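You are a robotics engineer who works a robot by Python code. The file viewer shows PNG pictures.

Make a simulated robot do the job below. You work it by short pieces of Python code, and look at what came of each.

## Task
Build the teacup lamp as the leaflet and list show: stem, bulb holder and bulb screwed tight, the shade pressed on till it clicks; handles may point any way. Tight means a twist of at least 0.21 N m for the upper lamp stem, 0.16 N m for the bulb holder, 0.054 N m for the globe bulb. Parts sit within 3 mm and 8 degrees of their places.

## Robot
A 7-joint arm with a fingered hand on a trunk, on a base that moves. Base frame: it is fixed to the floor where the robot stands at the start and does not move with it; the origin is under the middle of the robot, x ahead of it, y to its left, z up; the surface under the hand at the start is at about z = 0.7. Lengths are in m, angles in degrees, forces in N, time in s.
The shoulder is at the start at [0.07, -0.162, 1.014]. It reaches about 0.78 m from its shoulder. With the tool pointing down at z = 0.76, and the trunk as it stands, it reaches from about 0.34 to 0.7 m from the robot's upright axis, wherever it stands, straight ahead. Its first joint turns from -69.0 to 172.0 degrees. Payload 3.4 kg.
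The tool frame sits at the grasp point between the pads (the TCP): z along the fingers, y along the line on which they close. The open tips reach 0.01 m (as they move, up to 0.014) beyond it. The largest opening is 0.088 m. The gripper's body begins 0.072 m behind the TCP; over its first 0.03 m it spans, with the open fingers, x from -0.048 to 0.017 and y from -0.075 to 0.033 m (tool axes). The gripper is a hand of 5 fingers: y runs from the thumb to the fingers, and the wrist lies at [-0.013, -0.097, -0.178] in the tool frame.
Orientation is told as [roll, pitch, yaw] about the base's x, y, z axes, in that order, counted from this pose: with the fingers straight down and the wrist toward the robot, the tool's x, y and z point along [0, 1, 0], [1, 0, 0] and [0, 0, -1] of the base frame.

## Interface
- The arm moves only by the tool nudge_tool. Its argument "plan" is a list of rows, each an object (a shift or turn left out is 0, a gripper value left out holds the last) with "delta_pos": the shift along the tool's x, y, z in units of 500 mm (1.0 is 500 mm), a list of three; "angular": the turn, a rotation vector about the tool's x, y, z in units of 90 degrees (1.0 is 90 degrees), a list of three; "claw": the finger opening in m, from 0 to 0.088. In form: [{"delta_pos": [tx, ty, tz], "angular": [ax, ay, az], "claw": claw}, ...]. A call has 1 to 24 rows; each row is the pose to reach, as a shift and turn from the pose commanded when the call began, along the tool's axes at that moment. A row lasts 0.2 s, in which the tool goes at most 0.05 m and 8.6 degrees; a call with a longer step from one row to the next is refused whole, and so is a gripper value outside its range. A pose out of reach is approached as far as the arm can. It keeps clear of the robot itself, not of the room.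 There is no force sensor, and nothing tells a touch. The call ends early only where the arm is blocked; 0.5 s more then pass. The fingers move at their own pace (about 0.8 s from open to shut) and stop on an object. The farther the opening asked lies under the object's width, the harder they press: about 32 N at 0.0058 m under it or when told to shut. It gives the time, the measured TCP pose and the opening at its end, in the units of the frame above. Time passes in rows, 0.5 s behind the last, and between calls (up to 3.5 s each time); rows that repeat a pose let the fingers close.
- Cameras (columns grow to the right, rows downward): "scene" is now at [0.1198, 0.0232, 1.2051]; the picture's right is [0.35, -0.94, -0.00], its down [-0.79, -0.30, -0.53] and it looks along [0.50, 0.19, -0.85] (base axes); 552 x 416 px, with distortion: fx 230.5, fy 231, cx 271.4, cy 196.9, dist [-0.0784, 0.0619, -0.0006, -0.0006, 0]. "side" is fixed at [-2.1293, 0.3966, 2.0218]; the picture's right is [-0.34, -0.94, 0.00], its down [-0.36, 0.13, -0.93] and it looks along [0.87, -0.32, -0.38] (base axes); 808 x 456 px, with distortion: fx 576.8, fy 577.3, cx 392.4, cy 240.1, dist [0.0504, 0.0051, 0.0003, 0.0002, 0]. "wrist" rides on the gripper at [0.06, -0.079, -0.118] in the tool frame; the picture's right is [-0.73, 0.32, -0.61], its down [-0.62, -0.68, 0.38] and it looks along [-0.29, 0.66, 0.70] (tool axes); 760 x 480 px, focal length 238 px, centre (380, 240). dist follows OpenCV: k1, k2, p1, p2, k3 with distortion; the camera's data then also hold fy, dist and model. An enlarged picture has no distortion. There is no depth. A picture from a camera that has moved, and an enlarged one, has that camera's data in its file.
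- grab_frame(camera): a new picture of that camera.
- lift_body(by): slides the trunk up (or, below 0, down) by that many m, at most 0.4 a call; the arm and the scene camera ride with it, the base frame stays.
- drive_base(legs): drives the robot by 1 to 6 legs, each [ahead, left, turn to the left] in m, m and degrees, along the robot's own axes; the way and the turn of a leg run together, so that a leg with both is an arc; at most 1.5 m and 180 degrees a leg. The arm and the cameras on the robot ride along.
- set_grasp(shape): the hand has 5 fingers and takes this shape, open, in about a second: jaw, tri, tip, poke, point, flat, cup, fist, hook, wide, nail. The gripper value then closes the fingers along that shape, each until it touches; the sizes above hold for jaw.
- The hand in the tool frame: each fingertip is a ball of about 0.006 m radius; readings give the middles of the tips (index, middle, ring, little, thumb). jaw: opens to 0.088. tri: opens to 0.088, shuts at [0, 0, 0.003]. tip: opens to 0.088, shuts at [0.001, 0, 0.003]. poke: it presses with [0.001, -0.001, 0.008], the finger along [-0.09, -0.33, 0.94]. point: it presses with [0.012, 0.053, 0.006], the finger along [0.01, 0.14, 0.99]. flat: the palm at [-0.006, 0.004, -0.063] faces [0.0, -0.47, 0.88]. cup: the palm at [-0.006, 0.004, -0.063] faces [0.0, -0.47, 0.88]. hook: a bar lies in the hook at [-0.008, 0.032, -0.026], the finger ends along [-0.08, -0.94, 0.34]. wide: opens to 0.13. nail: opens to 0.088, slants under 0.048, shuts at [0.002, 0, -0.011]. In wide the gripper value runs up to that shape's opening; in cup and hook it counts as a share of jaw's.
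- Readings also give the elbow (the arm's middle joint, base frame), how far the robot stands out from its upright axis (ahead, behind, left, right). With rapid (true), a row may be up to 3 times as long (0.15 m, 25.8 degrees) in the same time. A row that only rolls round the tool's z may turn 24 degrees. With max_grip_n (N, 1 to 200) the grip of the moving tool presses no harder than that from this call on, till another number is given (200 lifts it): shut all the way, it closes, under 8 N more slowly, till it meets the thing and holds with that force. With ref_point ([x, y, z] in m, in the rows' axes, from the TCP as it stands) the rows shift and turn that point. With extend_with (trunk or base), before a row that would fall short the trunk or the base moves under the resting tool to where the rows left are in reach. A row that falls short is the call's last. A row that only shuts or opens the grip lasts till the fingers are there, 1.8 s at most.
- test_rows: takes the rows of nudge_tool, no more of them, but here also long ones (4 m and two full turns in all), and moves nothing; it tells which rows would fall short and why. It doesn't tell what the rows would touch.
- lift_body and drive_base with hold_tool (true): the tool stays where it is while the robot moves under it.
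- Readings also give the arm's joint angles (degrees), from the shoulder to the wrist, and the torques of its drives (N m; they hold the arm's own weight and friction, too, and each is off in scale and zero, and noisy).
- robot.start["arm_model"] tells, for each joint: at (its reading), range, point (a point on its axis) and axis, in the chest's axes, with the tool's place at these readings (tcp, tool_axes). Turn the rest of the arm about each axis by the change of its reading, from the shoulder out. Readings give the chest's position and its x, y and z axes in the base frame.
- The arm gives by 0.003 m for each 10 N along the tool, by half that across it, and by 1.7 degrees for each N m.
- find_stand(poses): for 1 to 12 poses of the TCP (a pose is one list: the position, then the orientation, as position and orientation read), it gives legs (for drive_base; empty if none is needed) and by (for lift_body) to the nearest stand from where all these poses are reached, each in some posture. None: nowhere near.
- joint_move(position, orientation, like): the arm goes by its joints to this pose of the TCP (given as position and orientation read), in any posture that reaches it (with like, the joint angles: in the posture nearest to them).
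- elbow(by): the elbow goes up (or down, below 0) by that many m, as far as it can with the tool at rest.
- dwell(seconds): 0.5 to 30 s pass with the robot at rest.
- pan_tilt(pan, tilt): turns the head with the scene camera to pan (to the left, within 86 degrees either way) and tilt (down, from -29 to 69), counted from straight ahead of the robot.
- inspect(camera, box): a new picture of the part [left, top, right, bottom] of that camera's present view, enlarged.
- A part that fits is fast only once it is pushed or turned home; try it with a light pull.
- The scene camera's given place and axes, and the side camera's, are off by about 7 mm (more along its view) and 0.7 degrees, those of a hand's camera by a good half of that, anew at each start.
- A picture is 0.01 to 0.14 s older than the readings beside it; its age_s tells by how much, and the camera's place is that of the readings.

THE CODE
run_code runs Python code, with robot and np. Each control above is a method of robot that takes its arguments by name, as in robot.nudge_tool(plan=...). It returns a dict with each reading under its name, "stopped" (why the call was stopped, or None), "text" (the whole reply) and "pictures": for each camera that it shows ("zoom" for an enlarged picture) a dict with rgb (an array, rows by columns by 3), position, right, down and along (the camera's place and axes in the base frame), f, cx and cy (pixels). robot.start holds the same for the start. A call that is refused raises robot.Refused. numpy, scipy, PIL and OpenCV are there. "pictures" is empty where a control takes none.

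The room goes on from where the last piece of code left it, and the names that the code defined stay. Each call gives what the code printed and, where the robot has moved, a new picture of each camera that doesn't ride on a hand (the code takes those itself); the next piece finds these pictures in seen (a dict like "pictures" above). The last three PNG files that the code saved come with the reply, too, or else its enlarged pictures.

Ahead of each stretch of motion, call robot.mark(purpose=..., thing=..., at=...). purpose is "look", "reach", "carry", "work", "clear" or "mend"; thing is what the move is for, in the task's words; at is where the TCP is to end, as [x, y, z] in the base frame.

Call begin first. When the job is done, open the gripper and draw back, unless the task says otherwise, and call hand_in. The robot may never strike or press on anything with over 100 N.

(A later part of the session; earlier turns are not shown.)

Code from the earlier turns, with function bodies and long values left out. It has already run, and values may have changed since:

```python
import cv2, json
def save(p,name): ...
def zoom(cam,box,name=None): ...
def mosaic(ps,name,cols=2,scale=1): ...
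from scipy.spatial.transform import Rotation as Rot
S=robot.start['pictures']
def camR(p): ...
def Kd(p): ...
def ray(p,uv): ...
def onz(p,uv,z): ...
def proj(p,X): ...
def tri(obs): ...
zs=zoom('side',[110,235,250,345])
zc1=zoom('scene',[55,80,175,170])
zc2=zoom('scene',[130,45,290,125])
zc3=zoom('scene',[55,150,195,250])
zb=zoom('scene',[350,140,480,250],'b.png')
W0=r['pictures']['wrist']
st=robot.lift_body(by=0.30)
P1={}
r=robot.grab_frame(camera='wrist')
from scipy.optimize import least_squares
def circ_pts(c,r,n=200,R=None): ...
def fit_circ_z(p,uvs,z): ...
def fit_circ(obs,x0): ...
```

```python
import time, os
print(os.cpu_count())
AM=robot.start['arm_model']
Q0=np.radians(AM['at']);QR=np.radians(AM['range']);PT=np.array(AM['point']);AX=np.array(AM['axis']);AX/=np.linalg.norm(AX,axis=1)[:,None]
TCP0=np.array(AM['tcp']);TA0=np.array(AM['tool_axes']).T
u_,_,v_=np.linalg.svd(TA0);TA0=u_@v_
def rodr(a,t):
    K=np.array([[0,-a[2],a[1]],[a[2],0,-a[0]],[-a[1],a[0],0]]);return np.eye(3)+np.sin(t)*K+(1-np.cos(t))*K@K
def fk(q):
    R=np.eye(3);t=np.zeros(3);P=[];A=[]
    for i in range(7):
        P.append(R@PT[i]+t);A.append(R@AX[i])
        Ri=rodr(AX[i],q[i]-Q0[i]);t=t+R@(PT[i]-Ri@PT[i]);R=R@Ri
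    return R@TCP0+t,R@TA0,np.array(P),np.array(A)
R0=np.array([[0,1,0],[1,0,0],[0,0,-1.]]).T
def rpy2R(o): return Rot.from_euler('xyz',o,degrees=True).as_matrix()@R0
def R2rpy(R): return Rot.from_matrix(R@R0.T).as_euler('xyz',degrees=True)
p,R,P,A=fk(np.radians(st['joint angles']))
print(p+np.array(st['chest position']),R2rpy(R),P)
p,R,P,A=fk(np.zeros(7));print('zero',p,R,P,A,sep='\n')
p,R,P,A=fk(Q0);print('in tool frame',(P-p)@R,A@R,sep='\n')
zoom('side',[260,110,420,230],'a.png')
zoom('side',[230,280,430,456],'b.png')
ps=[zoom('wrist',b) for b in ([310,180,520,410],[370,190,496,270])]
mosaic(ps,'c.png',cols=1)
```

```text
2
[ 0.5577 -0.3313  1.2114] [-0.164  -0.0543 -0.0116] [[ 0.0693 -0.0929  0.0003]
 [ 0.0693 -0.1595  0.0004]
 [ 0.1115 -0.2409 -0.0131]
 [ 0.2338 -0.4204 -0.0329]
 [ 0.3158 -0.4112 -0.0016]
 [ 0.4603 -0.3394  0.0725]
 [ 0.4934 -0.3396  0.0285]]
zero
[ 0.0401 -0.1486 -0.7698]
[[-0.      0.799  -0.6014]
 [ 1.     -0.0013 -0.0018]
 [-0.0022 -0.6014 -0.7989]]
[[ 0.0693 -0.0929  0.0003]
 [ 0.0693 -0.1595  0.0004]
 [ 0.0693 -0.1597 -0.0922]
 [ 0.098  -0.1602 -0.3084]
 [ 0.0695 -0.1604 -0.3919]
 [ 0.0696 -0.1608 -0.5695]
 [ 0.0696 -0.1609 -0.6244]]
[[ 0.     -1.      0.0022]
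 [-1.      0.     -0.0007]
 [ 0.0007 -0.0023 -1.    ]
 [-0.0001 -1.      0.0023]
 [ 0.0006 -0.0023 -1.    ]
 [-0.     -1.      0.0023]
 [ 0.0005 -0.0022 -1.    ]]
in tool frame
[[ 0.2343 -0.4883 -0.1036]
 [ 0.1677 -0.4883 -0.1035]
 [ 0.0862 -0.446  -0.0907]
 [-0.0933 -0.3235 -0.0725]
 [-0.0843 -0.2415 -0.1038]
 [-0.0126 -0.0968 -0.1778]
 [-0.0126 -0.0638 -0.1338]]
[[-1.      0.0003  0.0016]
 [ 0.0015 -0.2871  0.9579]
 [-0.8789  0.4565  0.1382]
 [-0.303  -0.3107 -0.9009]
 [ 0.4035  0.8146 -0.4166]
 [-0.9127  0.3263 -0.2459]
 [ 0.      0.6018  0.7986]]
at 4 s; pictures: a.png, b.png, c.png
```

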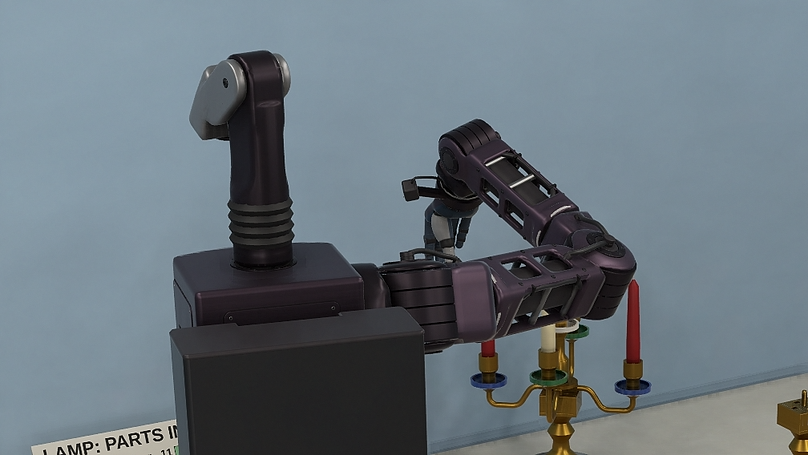

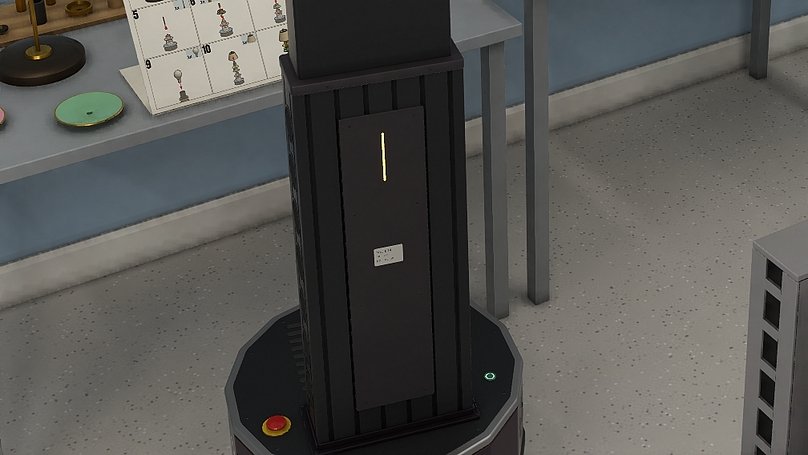

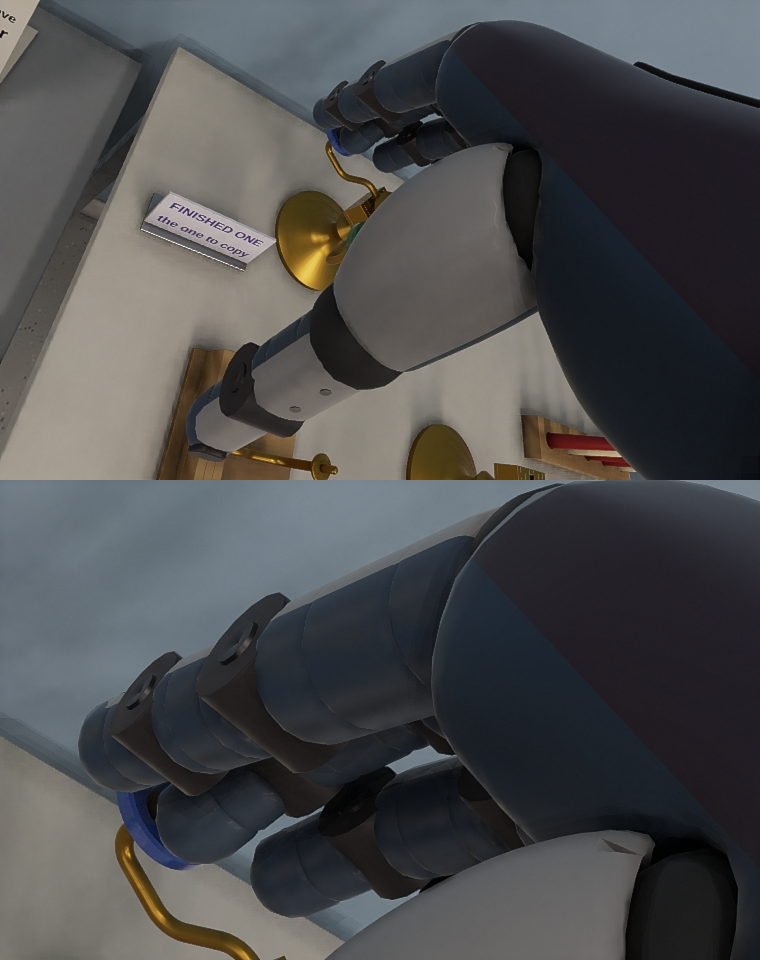

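```python
TH=np.radians(12.8)
EV=np.array([np.cos(TH),np.sin(TH),0]);EU=np.array([-np.sin(TH),np.cos(TH),0])
def uv2w(u,v,z=0): return EU*u+EV*v+np.array([0,0,z])
def w2uv(p): p=np.array(list(p)+[0]*(3-len(p)));return np.array([p@EU,p@EV,p[2]])
def Rz(d): return rodr(np.array([0,0,1.]),np.radians(d))
SH=PT[1].copy(); WR_T=np.array([-0.0126,-0.0968,-0.1778])
# analytic IK (zero pose: hanging arm)
pz,Rzr,Pz,Az=fk(np.zeros(7))
L1=0.3088;L2=0.2611;EO=0.0286
def ik_all(p,R,nsw=36):
    """p,R in chest frame -> array of (q, elbow)"""
    W=p+R@WR_T; d=W-SH; D=np.linalg.norm(d)
    a=np.hypot(L1,EO);b=np.hypot(L2,EO)
    c=(D*D-a*a-b*b)/(2*a*b)
    if abs(c)>1: return []
    q4=np.arccos(c)+np.arctan2(EO,L1)+np.arctan2(EO,L2)
    E0=np.array([EO,0,-L1]);R4=rodr(np.array([0,-1.,0]),q4);W0_=E0+R4@np.array([-EO,0,-L2])
    n=d/D;n0=W0_/np.linalg.norm(W0_)
    ax=np.cross(n0,n);s=np.linalg.norm(ax);Ra=rodr(ax/s,np.arctan2(s,n0@n))
    out=[]
    for sw in np.linspace(0,2*np.pi,nsw,endpoint=False):
        Rs=rodr(n,sw)@Ra
        # Rs=Ry(-q1)Rx(-q2)Rz(-q3)
        s2=Rs[1,2]; 
        for q2 in (np.arcsin(np.clip(s2,-1,1)),np.pi-np.arcsin(np.clip(s2,-1,1))):
            c2=np.cos(q2)
            if abs(c2)<1e-6: continue
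            q1=-np.arctan2(Rs[0,2]/c2,Rs[2,2]/c2);q3=-np.arctan2(Rs[1,0]/c2,Rs[1,1]/c2)
            if not(QR[0,0]<q1<QR[0,1] and QR[1,0]<q2<QR[1,1] and QR[2,0]<q3<QR[2,1]): continue
            Rw=(Rs@R4).T@R@Rzr.T  # Rz(-q5)Ry(-q6)Rz(-q7)
            for sg in (1,-1):
                b6=sg*np.arccos(np.clip(Rw[2,2],-1,1));sb=np.sin(b6)
                if abs(sb)<1e-6: continue
                a5=np.arctan2(Rw[1,2]/sb,Rw[0,2]/sb);a7=np.arctan2(Rw[2,1]/sb,-Rw[2,0]/sb)
                q=np.array([q1,q2,q3,q4,-a5,-b6,-a7])
                m=np.minimum(q-QR[:,0],QR[:,1]-q).min()
                if m>0: out.append((q,SH+Rs@E0,W,np.degrees(m)))
    return out
p,R,P,A=fk(Q0)
sol=ik_all(p+np.array([0,0,-0.05]),R)
for q,E,W,m in sol[:40]:
    p2,R2,P2,_=fk(q);print(np.degrees(q).round(0),E,round(m),np.linalg.norm(p2-p-[0,0,-0.05]).round(4),np.degrees(np.linalg.norm(Rot.from_matrix(R2.T@R).as_rotvec())).round(2))
```

```text
[ 99. -17.  98.  94. -62. -77. -82.] [ 0.369  -0.0943  0.0461] 4 0.0008 0.08
[ 99. -17.  98.  94. 118.  77.  98.] [ 0.369  -0.0943  0.0461] 4 0.0008 0.07
[106. -16. 107.  94. -67. -70. -85.] [ 0.3639 -0.1009  0.0777] 7 0.0008 0.09
[106. -16. 107.  94. 113.  70.  95.] [ 0.3639 -0.1009  0.0777] 7 0.0008 0.08
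[113. -13. 116.  94. -72. -63. -88.] [ 0.3566 -0.1125  0.1073] 10 0.0008 0.09
[113. -13. 116.  94. 108.  63.  92.] [ 0.3566 -0.1125  0.1073] 10 0.0008 0.08
[119. -10. 125.  94. -77. -55. -91.] [ 0.3474 -0.1287  0.1341] 13 0.0009 0.09
[119. -10. 125.  94. 103.  55.  89.] [ 0.3474 -0.1287  0.1341] 13 0.0008 0.08
[124.  -6. 133.  94. -82. -47. -93.] [ 0.3366 -0.1489  0.1573] 14 0.0009 0.09
[124.  -6. 133.  94.  98.  47.  87.] [ 0.3366 -0.1489  0.1573] 14 0.0008 0.08
[129.  -1. 140.  94. -88. -40. -94.] [ 0.3245 -0.1726  0.1762] 7 0.0009 0.09
[129.  -1. 140.  94.  92.  40.  86.] [ 0.3245 -0.1726  0.1762] 7 0.0008 0.08
[-38. 143.   2.  94. 125. -13.  19.] [ 0.2461 -0.3426  0.1776] 4 0.0008 0.09
[ -38.  143.    2.   94.  -55.   13. -161.] [ 0.2461 -0.3426  0.1776] 4 0.001 0.09
[-39. 137.  10.  94. 107. -21.  31.] [ 0.2359 -0.3674  0.1591] 10 0.0008 0.09
[ -39.  137.   10.   94.  -73.   21. -149.] [ 0.2359 -0.3674  0.1591] 10 0.001 0.09
[-42. 130.  20.  94.  97. -28.  35.] [ 0.2274 -0.3891  0.1362] 17 0.0008 0.09
[ -42.  130.   20.   94.  -83.   28. -145.] [ 0.2274 -0.3891  0.1362] 17 0.001 0.09
[-47. 124.  31.  94.  90. -36.  36.] [ 0.2209 -0.407   0.1097] 19 0.0008 0.09
[ -47.  124.   31.   94.  -90.   36. -144.] [ 0.2209 -0.407   0.1097] 19 0.001 0.09
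[ 125.   61. -135.   94.   84.  -44.   35.] [ 0.2167 -0.4204  0.0803] 12 0.0007 0.08
[ 125.   61. -135.   94.  -96.   44. -145.] [ 0.2167 -0.4204  0.0803] 12 0.0009 0.08
[-55. 119.  45.  94.  84. -44.  35.] [ 0.2167 -0.4204  0.0803] 11 0.0008 0.09
[ -55.  119.   45.   94.  -96.   44. -145.] [ 0.2167 -0.4204  0.0803] 11 0.0009 0.09
[ 113.   65. -117.   94.   79.  -52.   34.] [ 0.2147 -0.4291  0.0489] 29 0.0007 0.08
[ 113.   65. -117.   94. -101.   52. -146.] [ 0.2147 -0.4291  0.0489] 26 0.0009 0.08
[ 97.  67. -95.  94.  74. -59.  32.] [ 0.2152 -0.4327  0.0165] 22 0.0007 0.08
[  97.   67.  -95.   94. -106.   59. -148.] [ 0.2152 -0.4327  0.0165] 22 0.0009 0.08
[ 80.  66. -72.  94.  69. -67.  29.] [ 0.218  -0.4311 -0.016 ] 14 0.0007 0.08
[  80.   66.  -72.   94. -111.   67. -151.] [ 0.218  -0.4311 -0.016 ] 14 0.0008 0.08
[ 66.  63. -52.  94.  64. -74.  26.] [ 0.2232 -0.4245 -0.0475] 7 0.0006 0.08
[  66.   63.  -52.   94. -116.   74. -154.] [ 0.2232 -0.4245 -0.0475] 7 0.0008 0.08
[ 57.  58. -36.  94.  59. -81.  22.] [ 0.2304 -0.4129 -0.0771] 0 0.0006 0.08
[  57.   58.  -36.   94. -121.   81. -158.] [ 0.2304 -0.4129 -0.0771] 0 0.0008 0.07
at 4 s; pictures: none, as the robot has not moved
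```

```python
def cyl_pts(c,r,z0,z1,step=0.012,r1=None):
    out=[];r1=r if r1 is None else r1
    zz=np.linspace(z0,z1,max(2,int((z1-z0)/step)+1))
    for z in zz:
        rr=r+(r1-r)*(z-z0)/max(z1-z0,1e-6)
        out.append(circ_pts([c[0],c[1],z],rr,max(4,int(2*np.pi*rr/step))))
    return np.vstack(out)
def quad_pts(a,b,c,d,step=0.015):
    a,b,c,d=map(np.array,(a,b,c,d));n=int(np.linalg.norm(b-a)/step)+2;m=int(np.linalg.norm(d-a)/step)+2
    s,t=np.meshgrid(np.linspace(0,1,n),np.linspace(0,1,m));s=s.reshape(-1,1);t=t.reshape(-1,1)
    return (1-t)*((1-s)*a+s*b)+t*((1-s)*d+s*c)
OB={}
OB['leaflet']=quad_pts([0.211,0.335,0.7],[0.308,-0.09,0.7],[0.445,-0.095,0.976],[0.348,0.338,0.976])
OB['list']=quad_pts([0.64,0.18,0.7],[0.71,-0.15,0.7],[0.77,-0.14,0.98],[0.69,0.19,0.98])
OB['wall']=quad_pts(uv2w(1.3,0.86,0.7),uv2w(-0.5,0.86,0.7),uv2w(-0.5,0.86,1.5),uv2w(1.3,0.86,1.5),0.04)
POS=dict(lamp=[0.456,0.475],w1=[0.572,0.592],w2=[0.583,0.54],s1=[0.648,0.608],sL=[0.658,0.554],s3=[0.669,0.501],s4=[0.679,0.448],ustem=[0.688,0.393],holder=[0.605,0.469],collar=[0.623,0.397],bulb=[0.635,0.335],bowl=[0.543,0.699],pcup=[0.434,0.654],psau=[0.27,0.596],gsau=[0.248,0.41],plate=[0.511,-0.171],gcup=[0.667,-0.081],ysau=[0.5695,0.054],ycup=[0.705,0.245],shade=[0.521,0.218])
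for k in ['s1','s3','s4']: OB[k]=cyl_pts(POS[k],0.011,0.72,0.787)
OB['sL']=cyl_pts(POS['sL'],0.011,0.72,0.806);OB['ustem']=cyl_pts(POS['ustem'],0.005,0.72,0.9)
OB['holder']=cyl_pts(POS['holder'],0.016,0.72,0.777);OB['bulb']=cyl_pts(POS['bulb'],0.024,0.74,0.81);OB['collar']=cyl_pts(POS['collar'],0.027,0.72,0.745)
OB['bowl']=cyl_pts(POS['bowl'],0.046,0.71,0.772);OB['pcup']=cyl_pts(POS['pcup'],0.032,0.71,0.76);OB['ycup']=cyl_pts(POS['ycup'],0.032,0.71,0.76);OB['gcup']=cyl_pts(POS['gcup'],0.032,0.71,0.76)
OB['shade']=cyl_pts(POS['shade'],0.085,0.7,0.83,r1=0.045)
OB['lamp']=np.vstack([cyl_pts(POS['lamp'],0.081,0.7,0.728),cyl_pts(POS['lamp'],0.005,0.73,0.916,0.006)])
def segd(Pn,a,b):
    d=b-a;t=np.clip((Pn-a)@d/max(d@d,1e-12),0,1);return np.linalg.norm(Pn-a-t[:,None]*d,axis=1).min()
HAND=[((-0.0126,-0.0968,-0.1778),(-0.0126,-0.07,-0.142),0.043),((-0.013,-0.06,-0.128),(-0.014,-0.018,-0.088),0.033),((0.06,-0.079,-0.118),(0.065,-0.092,-0.135),0.022),((0.06,-0.085,-0.13),(-0.01,-0.07,-0.14),0.012),((0.006,0.018,-0.07),(-0.034,0.018,-0.075),0.014)]
def hand_caps(p,R): return [(p+R@np.array(a),p+R@np.array(b),r) for a,b,r in HAND]
def clear(caps,obs,skip=()):
    best=(9,None)
    for k,Pn in obs.items():
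        if k in skip: continue
        for i,(a,b,r) in enumerate(caps):
            d=segd(Pn,a,b)-r
            if d<best[0]: best=(d,k,i)
    return best
def to_chest(base,cz):  # base=(x,y,heading)
    return np.array([base[0],base[1],cz]),Rz(base[2])
def best_posture(p,R,base,cz,obs=None,skip=(),nsw=36):
    c,Rc=to_chest(base,cz);best=None
    for q,E,W,m in ik_all(Rc.T@(p-c),Rc.T@R,nsw):
        if q[1]>np.radians(88) or q[5]>0.2 or q[2]>0.9: continue
        Ew=c+Rc@E;Ww=c+Rc@W;Sw=c+Rc@SH
        cl=clear([(Sw,Ew,0.055),(Ew,Ww,0.05)],obs,skip) if obs else (9,)
        sc_=min(m,25)+min(cl[0],0.05)*500-(100 if cl[0]<0.005 else 0)
        if best is None or sc_>best[0]: best=(sc_,m,cl,np.degrees(q).round(0),Ew)
    return best
def yawrange(p,tilt,base,cz,pitch=0,obs=None,skip=(),step=10):
    s=''
    for y in range(-120,121,step):
        R=rpy2R([tilt,pitch,base[2]+y]);b=best_posture(np.array(p),R,base,cz,obs,skip,24)
        if b is None or b[1]<3: s+='.'
        elif obs and b[2][0]<0.015: s+='a'
        elif obs and clear(hand_caps(np.array(p),R),obs,skip)[0]<0.008: s+='h'
        else: s+='#' if y else '0'
    return s
for u,v,h in [(0.86,0.55,-90),(0.82,0.55,-90),(0.9,0.55,-90),(0.86,0.5,-75)]:
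  b=uv2w(u,v);base=(b[0],b[1],12.8+h)
  for cz in (1.1,1.22):
    print(u,v,h,cz)
    for n,z,t in [('lamp',0.74,30),('lamp',0.93,30),('w1',0.735,25),('w2',0.735,25),('sL',0.79,25),('s1',0.775,25),('bowl',0.755,35),('pcup',0.745,35),('psau',0.72,30),('gsau',0.72,30),('ustem',0.745,25),('holder',0.76,0)]:
        print('  %-7s'%n,z,yawrange(POS[n]+[z],t,base,cz,obs=OB,skip=(n,)))
```

```text
0.86 0.55 -90 1.1
  lamp    0.74 .......#####0######aa....
  lamp    0.93 ..#.....####0########....
  w1      0.735 .........###0#####aaaaaa.
  w2      0.735 .........###0###aaaaaa...
  sL      0.79 .........###0########....
  s1      0.775 ..........##0##########..
  bowl    0.755 ........####0############
  pcup    0.745 .....#######0##########aa
  psau    0.72 ....########0############
  gsau    0.72 ...#########0####h.......
  ustem   0.745 .........................
  holder  0.76 ..........##0####aaaaaa..
0.86 0.55 -90 1.22
  lamp    0.74 ....########0#####.......
  lamp    0.93 ....##...###0#########...
  w1      0.735 .......h####0#####aaa....
  w2      0.735 .......#####0###aaa......
  sL      0.79 .........###0######......
  s1      0.775 .........###0########....
  bowl    0.755 .......#####0############
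  pcup    0.745 .....#######0##########aa
  psau    0.72 ..##########0############
  gsau    0.72 ############0##..........
  ustem   0.745 .........................
  holder  0.76 ...........#0####aaa.....
0.82 0.55 -90 1.1
  lamp    0.74 ......######0######aaa#..
  lamp    0.93 ..##########0#########...
  w1      0.735 .........###0#####aaaaaaa
  w2      0.735 .........###0###aaaaaaaa.
  sL      0.79 ..........##0##########..
  s1      0.775 ...........#0##########..
  bowl    0.755 ........####0############
  pcup    0.745 .....#######0##########aa
  psau    0.72 ...#########0############
  gsau    0.72 ...#########0####hhh.....
  ustem   0.745 ..........#.a.a..........
  holder  0.76 .........###0###aaaaa.aaa
0.82 0.55 -90 1.22
  lamp    0.74 ....########0######a.....
  lamp    0.93 .....##...##0##########..
  w1      0.735 .......h####0#####aaaaa..
  w2      0.735 .......#####0###aaaaa....
  sL      0.79 .........###0########....
  s1      0.775 .........###0#########...
  bowl    0.755 ......######0############
  pcup    0.745 ....########0##########aa
  psau    0.72 ..##########0############
  gsau    0.72 .###########0####........
  ustem   0.745 .........................
  holder  0.76 .........###0####aaaaa...
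0.9 0.55 -90 1.1
  lamp    0.74 .......#####0######a.....
  lamp    0.93 .......#####0#######.....
  w1      0.735 ..........##0#####aaaaa..
  w2      0.735 ........####0###aaaa.....
  sL      0.79 .........###0#######.....
  s1      0.775 ..........##0#########...
  bowl    0.755 ........####0############
  pcup    0.745 .....#######0##########aa
  psau    0.72 ....########0############
  gsau    0.72 ..##########0####........
  ustem   0.745 .........................
  holder  0.76 ..........##0####aaaa....
0.9 0.55 -90 1.22
  lamp    0.74 ....########0####........
  lamp    0.93 ...##...####0#######.....
  w1      0.735 .......h####0#####aa.....
  w2      0.735 .......#####0###a........
  sL      0.79 .........###0####........
  s1      0.775 .........###0######......
  bowl    0.755 ......######0##########..
  pcup    0.745 .....#######0##########a.
  psau    0.72 ..##########0##########..
  gsau    0.72 .###########0#...........
  ustem   0.745 .........................
  holder  0.76 .............###.........
0.86 0.5 -75 1.1
  lamp    0.74 ......######0#####aaa....
  lamp    0.93 ..##....####0########....
  w1      0.735 ......##.###0####aaaaaaa.
  w2      0.735 .........###0#aaaaaaaa...
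  sL      0.79 .......#####0######a#....
  s1      0.775 .........###0#########...
  bowl    0.755 ........####0############
  pcup    0.745 .....#######0########aaaa
  psau    0.72 ...#########0############
  gsau    0.72 ..##########0##hhhh......
  ustem   0.745 ........#hha.............
  holder  0.76 ......######0##aaaaaaaa..
0.86 0.5 -75 1.22
  lamp    0.74 ...#########0#####a......
  lamp    0.93 ........####0########....
  w1      0.735 ......######0####aaaa....
  w2      0.735 .....#######0#aaaaa......
  sL      0.79 .......#####0#####.......
  s1      0.775 ........####0#######.....
  bowl    0.755 ......######0###########.
  pcup    0.745 ....########0########aaaa
  psau    0.72 .###########0############
  gsau    0.72 ############0##h.........
  ustem   0.745 .........................
  holder  0.76 ........####0##aaaaa.....
at 4 s; pictures: none, as the robot has not moved
```

```python
zt=zoom('side',[90,280,290,456],'a.png')
zt2=zoom('scene',[60,230,220,320],'b.png')
for uv in [(92,267),(413,315),(388,166),(161,143)]: print(w2uv(onz(P1['full'],uv,0.70)))
```

```text
[0.658  0.2504 0.7   ]
[-0.4421  0.2471  0.7   ]
[-0.4439  0.8663  0.7   ]
[0.6525 0.8672 0.7   ]
at 4 s; pictures: a.png, b.png
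```

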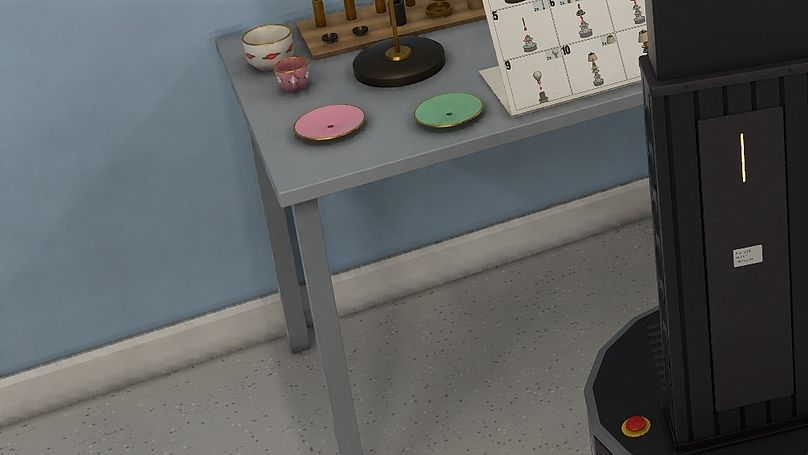

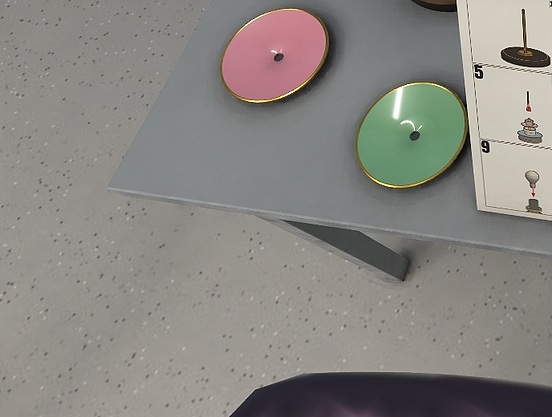

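```python
for uv in [(404,281),(409,258)]: print('leg foot',w2uv(onz(zt2,uv,0.0)))
for uv in [(291,352),(310,349)]: print('back leg foot (side cam)',w2uv(onz(zt,uv,0.0)))
for uv in [(0,428),(600,235)]: print('skirting',w2uv(onz(zt,uv,0.0)))
for uv in [(281,194),(217,40)]: print('corner side',w2uv(onz(zt,uv,0.70)))
def leg_to(b0,b1):
    d=Rz(-b0[2])@np.array([b1[0]-b0[0],b1[1]-b0[1],0]);th=np.radians(b1[2]-b0[2])
    if abs(th)<1e-6: return [float(d[0]),float(d[1]),0.]
    V=np.array([[np.sin(th),-(1-np.cos(th))],[1-np.cos(th),np.sin(th)]])/th
    a=np.linalg.solve(V,d[:2]);return [float(a[0]),float(a[1]),float(np.degrees(th))]
def arc(b0,leg,n=30):
    out=[]
    for s in np.linspace(1e-6,1,n):
        th=np.radians(leg[2]*s)+1e-9;V=np.array([[np.sin(th),-(1-np.cos(th))],[1-np.cos(th),np.sin(th)]])/th
        d=Rz(b0[2])[:2,:2]@V@(np.array(leg[:2])*s);out.append([b0[0]+d[0],b0[1]+d[1],b0[2]+leg[2]*s])
    return np.array(out)
def B(u,v,h): b=uv2w(u,v);return (b[0],b[1],12.8+h)
LEGS=np.array([uv2w(u,v)[:2] for u,v in [(0.64,0.27),(0.64,0.83),(-0.425,0.27),(-0.53,0.28)]])
def chk_route(bs):
    legs=[]
    for a,b in zip(bs[:-1],bs[1:]):
        l=leg_to(a,b);A_=arc(a,l);legs.append(l)
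        print(np.round(l,3),'leg clearance',np.linalg.norm(A_[:,None,:2]-LEGS[None],axis=2).min().round(3)-0.261,'max v',max(w2uv(x[:2])[1] for x in A_).round(3))
    return legs
legs=chk_route([tuple(st['robot x, y, heading']),B(0.95,0.08,-42),B(0.84,0.52,-82)])
```

```text
leg foot [0.6037 0.2691 0.    ]
leg foot [0.6085 0.3077 0.    ]
back leg foot (side cam) [0.5983 0.8088 0.    ]
back leg foot (side cam) [0.5636 0.7975 0.    ]
skirting [1.1118 0.8775 0.    ]
skirting [-0.0844  0.8542  0.    ]
corner side [0.6214 0.2445 0.7   ]
corner side [0.6151 0.8562 0.7   ]
[ -0.372   0.891 -29.2  ] leg clearance 0.0050000000000000044 max v 0.08
[  0.31    0.344 -40.   ] leg clearance 0.03199999999999997 max v 0.52
at 4 s; pictures: none, as the robot has not moved
```

```python
LEGS=np.array([uv2w(u,v)[:2] for u,v in [(0.615,0.27),(0.615,0.82),(-0.40,0.27),(-0.53,0.28)]])
legs=chk_route([tuple(st['robot x, y, heading']),B(0.94,0.02,-48),B(0.83,0.52,-82)])
LOG=[]  # calibration views
def snap(tag,cams=('scene','wrist')):
    d={'tag':tag,'st':{k:v for k,v in st.items() if k not in('pictures','text')}}
    for c in cams: d[c]=robot.grab_frame(camera=c)['pictures'][c]
    LOG.append(d);return d
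st0={k:v for k,v in robot.start.items() if k not in('pictures','text')}
LOG.append({'tag':'start','st':st0,'scene':S['scene'],'wrist':W0,'side':S['side']})
snap('up')
def tiles(cam,box,nx,ny):
    x0,y0,x1,y1=box;out=[]
    for j in range(ny):
        for i in range(nx):
            out.append(zoom(cam,[int(x0+(x1-x0)*i/nx),int(y0+(y1-y0)*j/ny),int(x0+(x1-x0)*(i+1)/nx),int(y0+(y1-y0)*(j+1)/ny)]))
    return out
LOG[-1]['zs']=[P1[k] for k in 'abcdefgh'];LOG[-1]['zw']=tiles('wrist',[0,0,300,400],1,2)
LOG[0]['zs']=[zc1,zc2,zc3,zb]
robot.mark(purpose='reach',thing='rubber washer',at=POS['w1']+[0.735])
st=robot.drive_base(legs=[legs[0]])
print(st['text']);print(B(0.94,0.02,-48))
```

```text
[ -0.467   0.835 -35.2  ] leg clearance 0.059 max v 0.02
[  0.316   0.413 -34.   ] leg clearance 0.03799999999999998 max v 0.52
time: 8.9
position: [0.0761, 0.3349, 1.2098]
orientation: [0.1, 0.2, -34.7]
grip_width: 0.0875
shape: jaw
fingertips: [[0.0055, 0.0485, 0.0027], [-0.0089, 0.0499, 0.0032], [-0.0229, 0.0492, 0.0009], [-0.0362, 0.0482, -0.016], [0.0, -0.0499, 0.0007]]
joint angles: [72.2, 61.4, -49.4, 92.4, 66.2, -81.2, 23.9]
joint torques: [13.13, 0.96, 4.42, 1.04, -0.29, 0.42, 0.28]
elbow: [-0.2405, 0.4463, 1.283]
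trunk travel left (down, up): [-0.802, 0.138]
robot x, y, heading: [-0.194, 0.9301, -34.7]
stands out: [0.624, 0.261, 0.261, 0.497]
chest position: [-0.1951, 0.9233, 1.3156]
chest axes: [[0.8222, -0.5692, -0.0011], [0.5692, 0.8222, 0.0028], [-0.0007, -0.003, 1.0]]
head pan, tilt: [20.6, 57.7]
(np.float64(-0.188752600676188), np.float64(0.9210713629996188), -35.2)
at 9 s; pictures: scene, side, 047_zoom.png, 048_zoom.png
```

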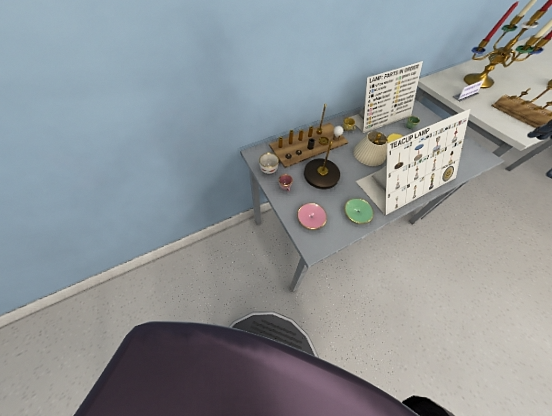

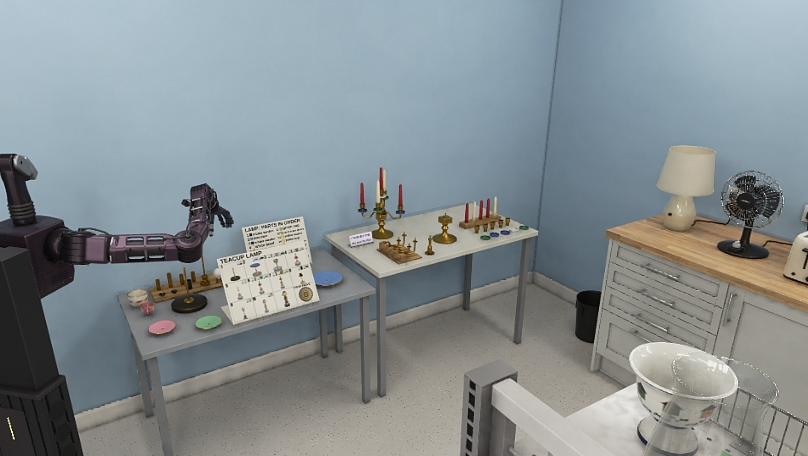

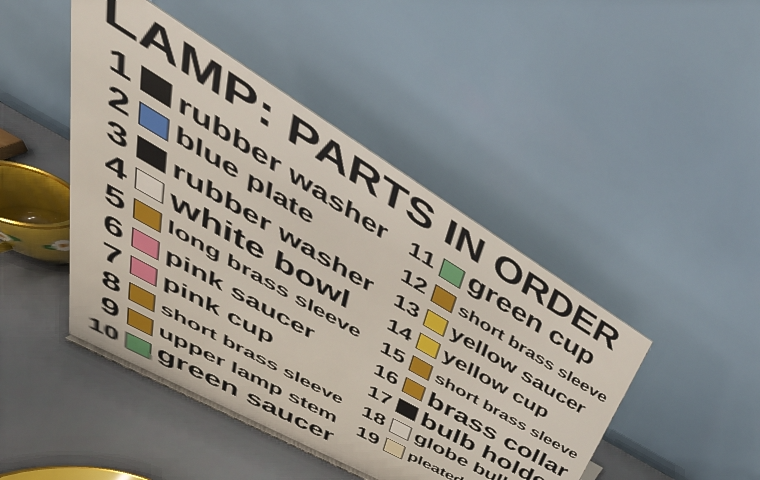

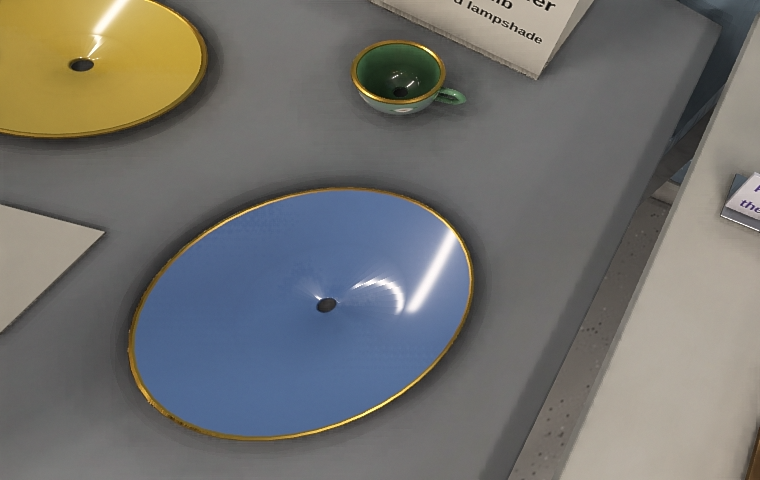

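```python
d=snap('corner')
d['zs']=[zoom('scene',b) for b in ([250,125,342,194],[300,95,392,164],[285,175,385,245],[355,55,435,135],[380,105,480,215],[345,110,437,179])]
d['zw']=tiles('wrist',[0,0,380,480],2,3)
zside_plate=zoom('side',[285,245,385,305]);zside1=zoom('side',[110,235,250,345])
mosaic(d['zs'],'a.png');save(d['wrist'],'b.png');save(zside_plate,'c.png')
legs=chk_route([tuple(st['robot x, y, heading']),B(0.83,0.52,-82)])
st=robot.drive_base(legs=legs)
print(st['text']);print(B(0.83,0.52,-82))
```

```text
[  0.328   0.41  -34.5  ] leg clearance 0.04199999999999998 max v 0.52
time: 12.5
position: [0.2214, 0.2884, 1.2101]
orientation: [0.0, 0.1, -68.8]
grip_width: 0.0875
shape: jaw
fingertips: [[0.0055, 0.0485, 0.0027], [-0.0089, 0.0499, 0.0032], [-0.0229, 0.0492, 0.0009], [-0.0362, 0.0482, -0.016], [0.0, -0.0499, 0.0007]]
joint angles: [72.2, 61.3, -49.5, 92.4, 66.1, -81.2, 24.0]
joint torques: [12.32, 1.88, 4.81, -0.04, -0.13, 0.5, 0.15]
elbow: [0.0203, 0.5608, 1.2844]
trunk travel left (down, up): [-0.802, 0.138]
robot x, y, heading: [0.328, 0.9309, -68.8]
stands out: [0.623, 0.261, 0.261, 0.496]
chest position: [0.3263, 0.9278, 1.3156]
chest axes: [[0.3614, -0.9324, -0.001], [0.9324, 0.3614, 0.0018], [-0.0013, -0.0016, 1.0]]
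head pan, tilt: [20.6, 57.7]
(np.float64(0.3231924112147351), np.float64(0.9245791828357405), -69.2)
at 12 s; pictures: scene, side, a.png, b.png, c.png
```

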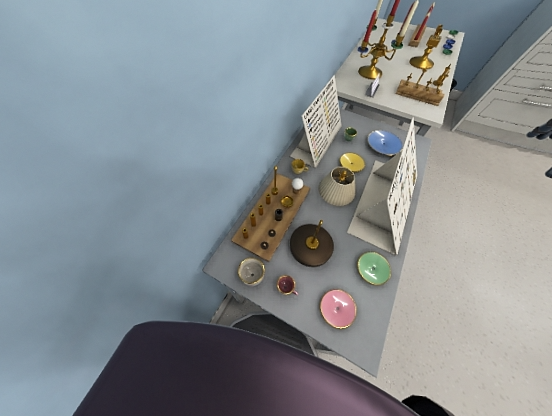

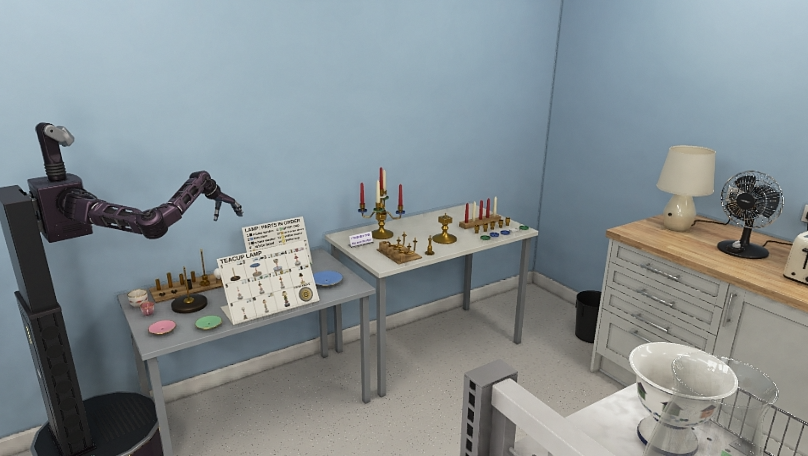

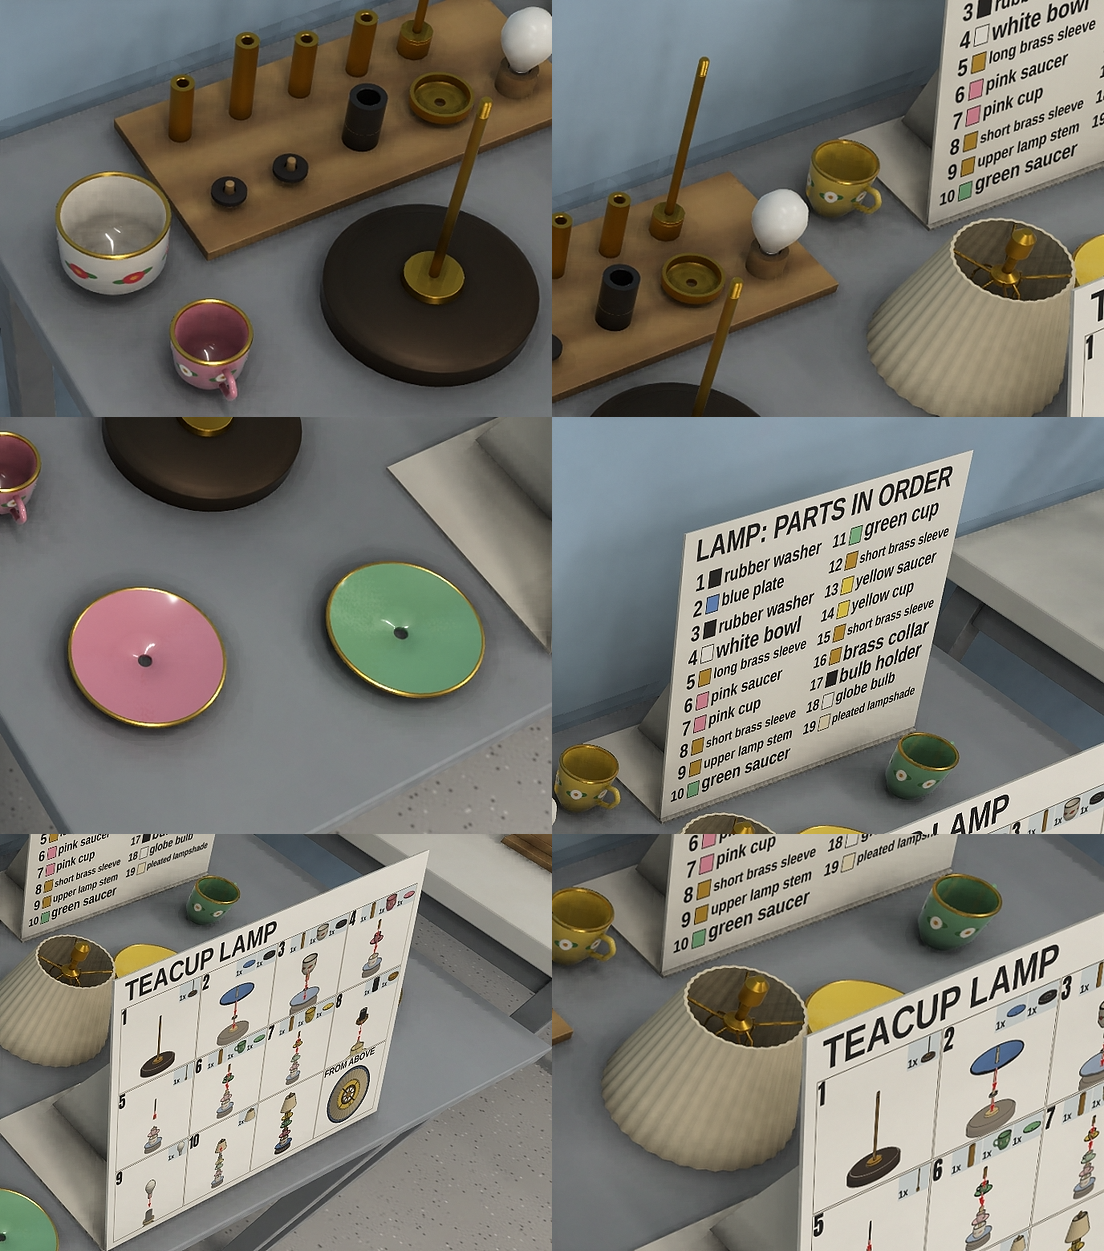

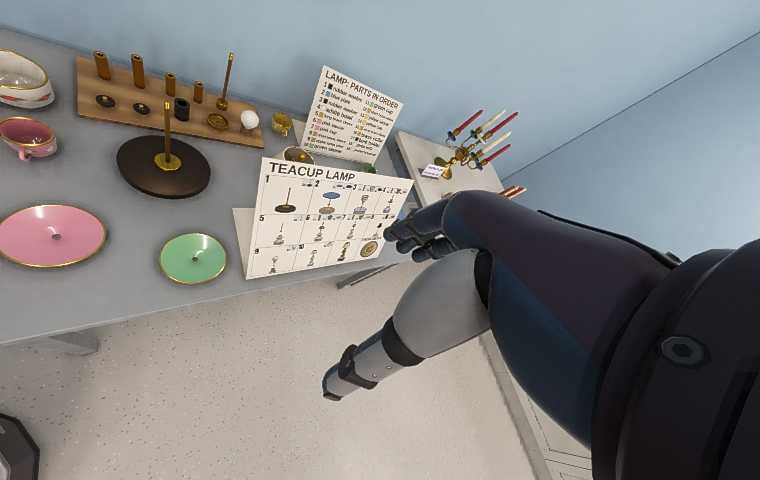

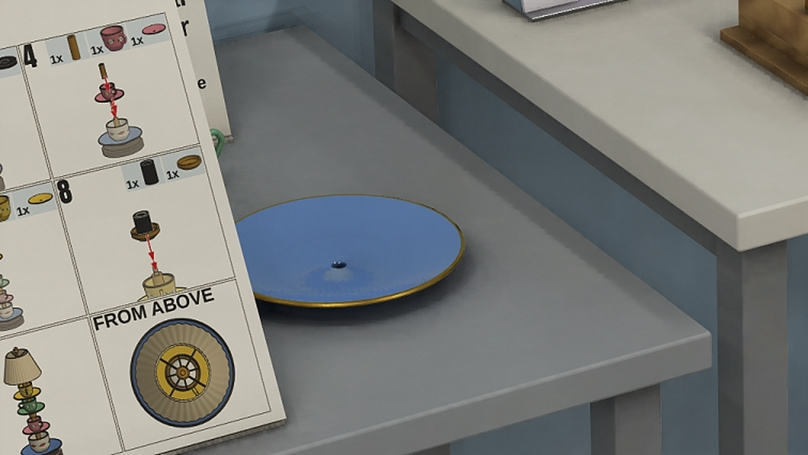

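```python
d=snap('L0')
d['zs']=[zoom('scene',b) for b in ([225,190,317,259],[255,150,347,219],[225,235,317,304],[305,245,405,335],[325,115,417,184],[275,205,367,274])]
mosaic(d['zs'],'a.png');save(d['wrist'],'b.png')
d['zw']=tiles('wrist',[0,0,380,480],2,3)
zoom('side',[150,160,270,230],'c.png')
```

```text
at 12 s; pictures: a.png, b.png, c.png
```

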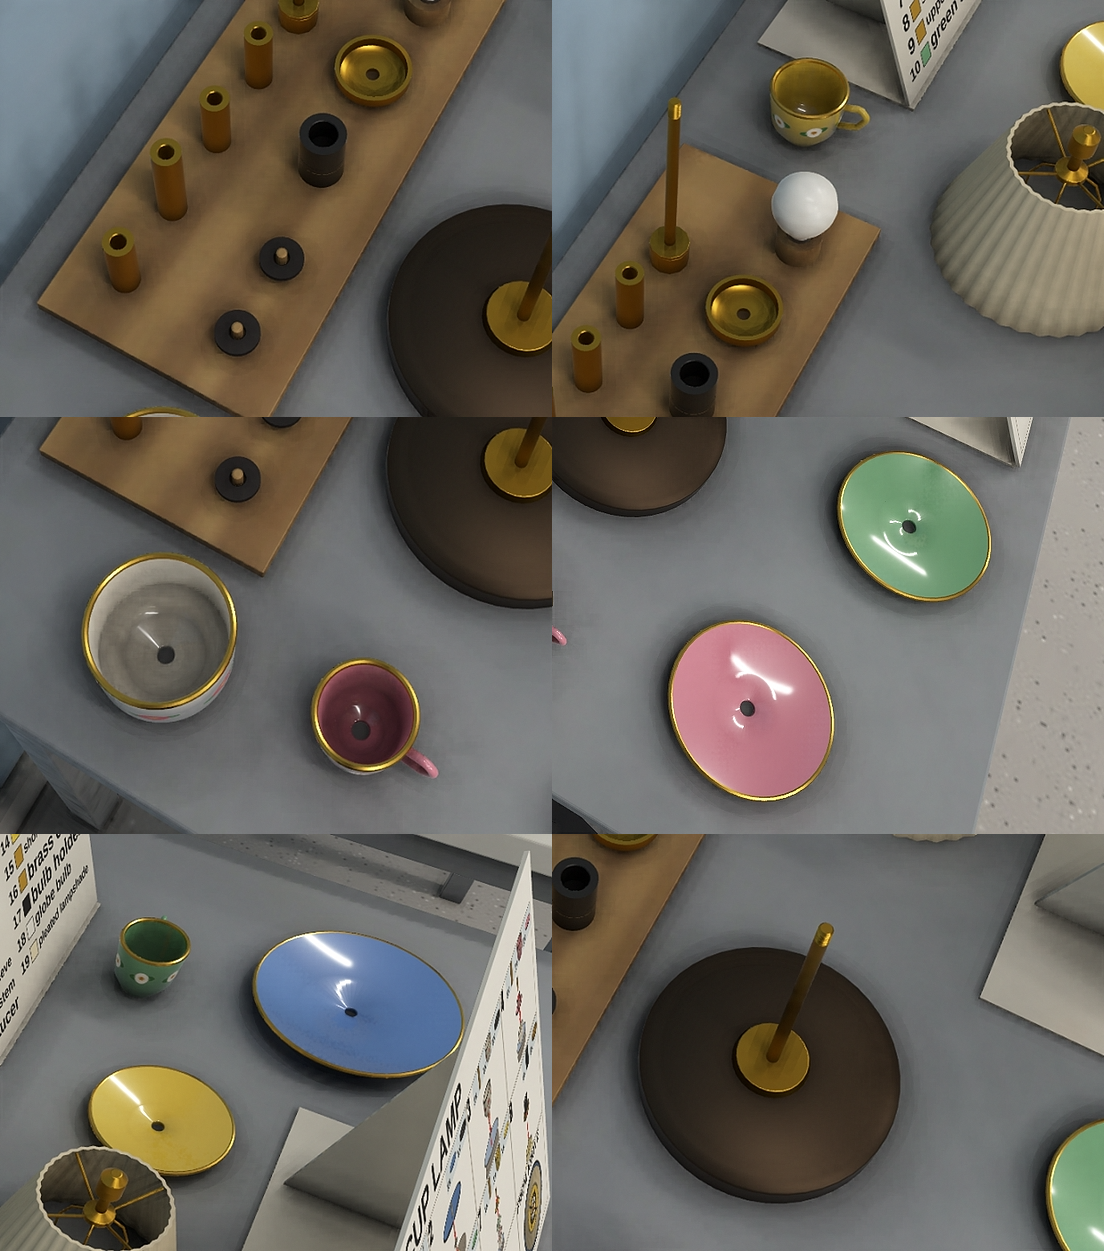

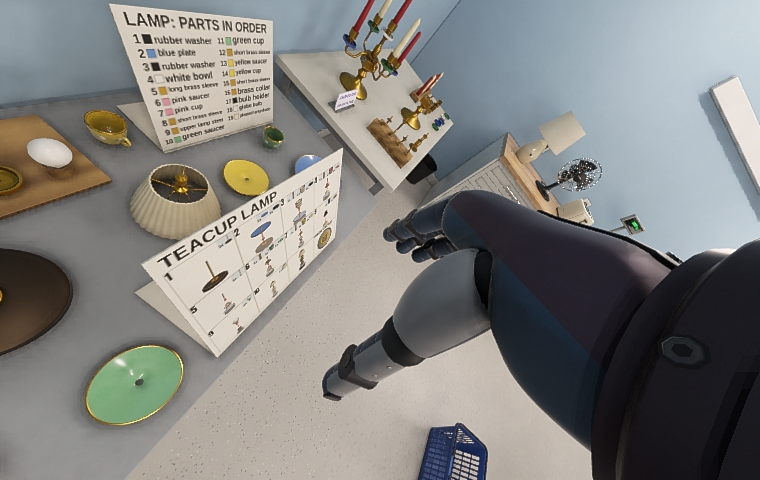

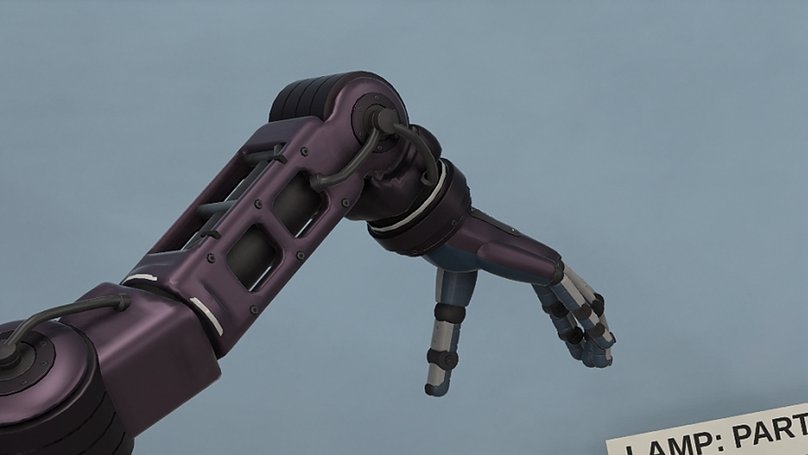

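```python
sift=cv2.SIFT_create(4000)
def gray(p): return cv2.cvtColor(p['rgb'],cv2.COLOR_RGB2GRAY)
# rough card corners
c0=LOG[0]['scene'];cC=LOG[2]['zs']
lf=[tri([(c0,a),(cC[4],b)])[0] for a,b in [((141,103),(114,981-834)),((393,120),(428,850-834)),((350,267),(376,1110-834)),((164,243),(106,1250-834))]]
ls=[tri([(P1['f'],a),(cC[3],b)])[0] for a,b in [((613-552,38),(685-552,533-417)),((1082-552,89),(973-552,450-417)),((977-552,387),(915-552,727-417)),((582-552,335),(660-552,817-417))]]
print(np.array(lf),np.array(ls))
def rectify(p,cs,W=1000,H=720):
    s,t=np.meshgrid(np.linspace(-0.05,1.05,W),np.linspace(-0.05,1.05,H))
    X=cs[0]+s.reshape(-1,1)*(cs[1]-cs[0])+t.reshape(-1,1)*(cs[3]-cs[0])
    Xc=(X-p['position'])@camR(p);K,dd=Kd(p)
    x=Xc[:,0]/Xc[:,2];y=Xc[:,1]/Xc[:,2];r2=x*x+y*y;k=1+dd[0]*r2+dd[1]*r2*r2
    xd=x*k+2*dd[2]*x*y+dd[3]*(r2+2*x*x);yd=y*k+dd[2]*(r2+2*y*y)+2*dd[3]*x*y
    mx=(K[0,0]*xd+K[0,2]).reshape(H,W).astype('f4');my=(K[1,1]*yd+K[1,2]).reshape(H,W).astype('f4')
    mx[(Xc[:,2]<0.02).reshape(H,W)]=-10
    return cv2.remap(gray(p),mx,my,cv2.INTER_CUBIC),mx,my
OBS=[] # (landmark, viewkey, cam, pic, uv, sigma_px)
def card_obs(name,cs,ref,views):
    I0,mx0,my0=rectify(ref,cs);k0,d0=sift.detectAndCompute(I0,None)
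    pts=cv2.goodFeaturesToTrack(I0,40,0.05,70)[:,0];pts=[q for q in pts.astype(int) if 70<q[0]<930 and 60<q[1]<660]
    for vk,cam,p in views:
        I,mx,my=rectify(p,cs)
        if (I>0).mean()<0.08: continue
        k,dsc=sift.detectAndCompute(I,None)
        if dsc is None or len(k)<10: continue
        ms=[m for m,n in cv2.BFMatcher().knnMatch(d0,dsc,k=2) if m.distance<0.75*n.distance]
        if len(ms)<12: continue
        Hh,inl=cv2.findHomography(np.float32([k0[m.queryIdx].pt for m in ms]),np.float32([k[m.trainIdx].pt for m in ms]),cv2.RANSAC,2.0)
        if Hh is None or inl.sum()<12: continue
        Iw=cv2.warpPerspective(I,Hh,I.shape[::-1],flags=cv2.INTER_CUBIC|cv2.WARP_INVERSE_MAP);n=0
        for j,(x,y) in enumerate(pts):
            T=I0[y-25:y+26,x-25:x+26];Z=Iw[y-30:y+31,x-30:x+31]
            if Z.min()==0 and (Z==0).mean()>0.02: continue
            C=cv2.matchTemplate(Z,T,cv2.TM_CCOEFF_NORMED);_,mxv,_,(a,b)=cv2.minMaxLoc(C)
            if mxv<0.8 or a in(0,10) or b in(0,10): continue
            dx=0.5*(C[b,a-1]-C[b,a+1])/(C[b,a-1]-2*C[b,a]+C[b,a+1]);dy=0.5*(C[b-1,a]-C[b+1,a])/(C[b-1,a]-2*C[b,a]+C[b+1,a])
            w=cv2.perspectiveTransform(np.float32([[[x+a-5+dx,y+b-5+dy]]]),Hh)[0,0]
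            uv=[float(cv2.getRectSubPix(m_,(1,1),(float(w[0]),float(w[1])))[0,0]) for m_ in(mx,my)]
            OBS.append((f'{name}{j}',vk,cam,p,uv,0.6));n+=1
        print(name,vk,cam,inl.sum(),n)
views=[]
for i,d in enumerate(LOG):
    views+=[(i,'scene',p) for p in d['zs']]+[(i,'wrist',p) for p in d.get('zw',[])]
views+=[(0,'wrist',W0),(0,'scene',S['scene'])]
zsideC=zoom('side',[210,210,330,330]);views.append((0,'side',zsideC))
card_obs('lf',lf,P1['h'],views);card_obs('ls',ls,P1['f'],views)
```

```text
[[ 0.3661  0.3612  0.9582]
 [ 0.4656 -0.0537  0.9553]
 [ 0.3169 -0.0941  0.6794]
 [ 0.2151  0.3295  0.6973]] [[ 0.7854  0.21    0.9301]
 [ 0.8595 -0.1302  0.9227]
 [ 0.7591 -0.1491  0.6776]
 [ 0.6869  0.1915  0.6866]]
lf 0 scene 88 10
lf 0 scene 30 0
lf 0 scene 50 0
lf 1 scene 93 5
lf 1 scene 182 6
lf 1 scene 83 6
lf 1 scene 93 6
lf 1 scene 4000 32
lf 2 scene 344 36
lf 2 scene 258 17
lf 2 wrist 357 38
lf 3 scene 49 8
lf 3 wrist 132 12
lf 3 wrist 317 35
lf 3 wrist 23 2
lf 3 wrist 30 1
lf 0 scene 134 30
lf 0 side 446 35
ls 1 scene 181 2
ls 1 scene 121 1
ls 1 scene 4000 2
ls 1 scene 59 0
ls 1 wrist 450 36
ls 1 wrist 42 0
ls 2 scene 190 9
ls 2 scene 406 20
ls 2 scene 51 7
ls 2 scene 137 7
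ls 2 wrist 285 38
ls 3 scene 24 0
ls 3 scene 33 0
ls 3 wrist 434 29
ls 3 wrist 388 34
ls 0 wrist 90 7
ls 0 scene 41 0
ls 0 side 201 8
at 12 s; pictures: 084_zoom.png
```

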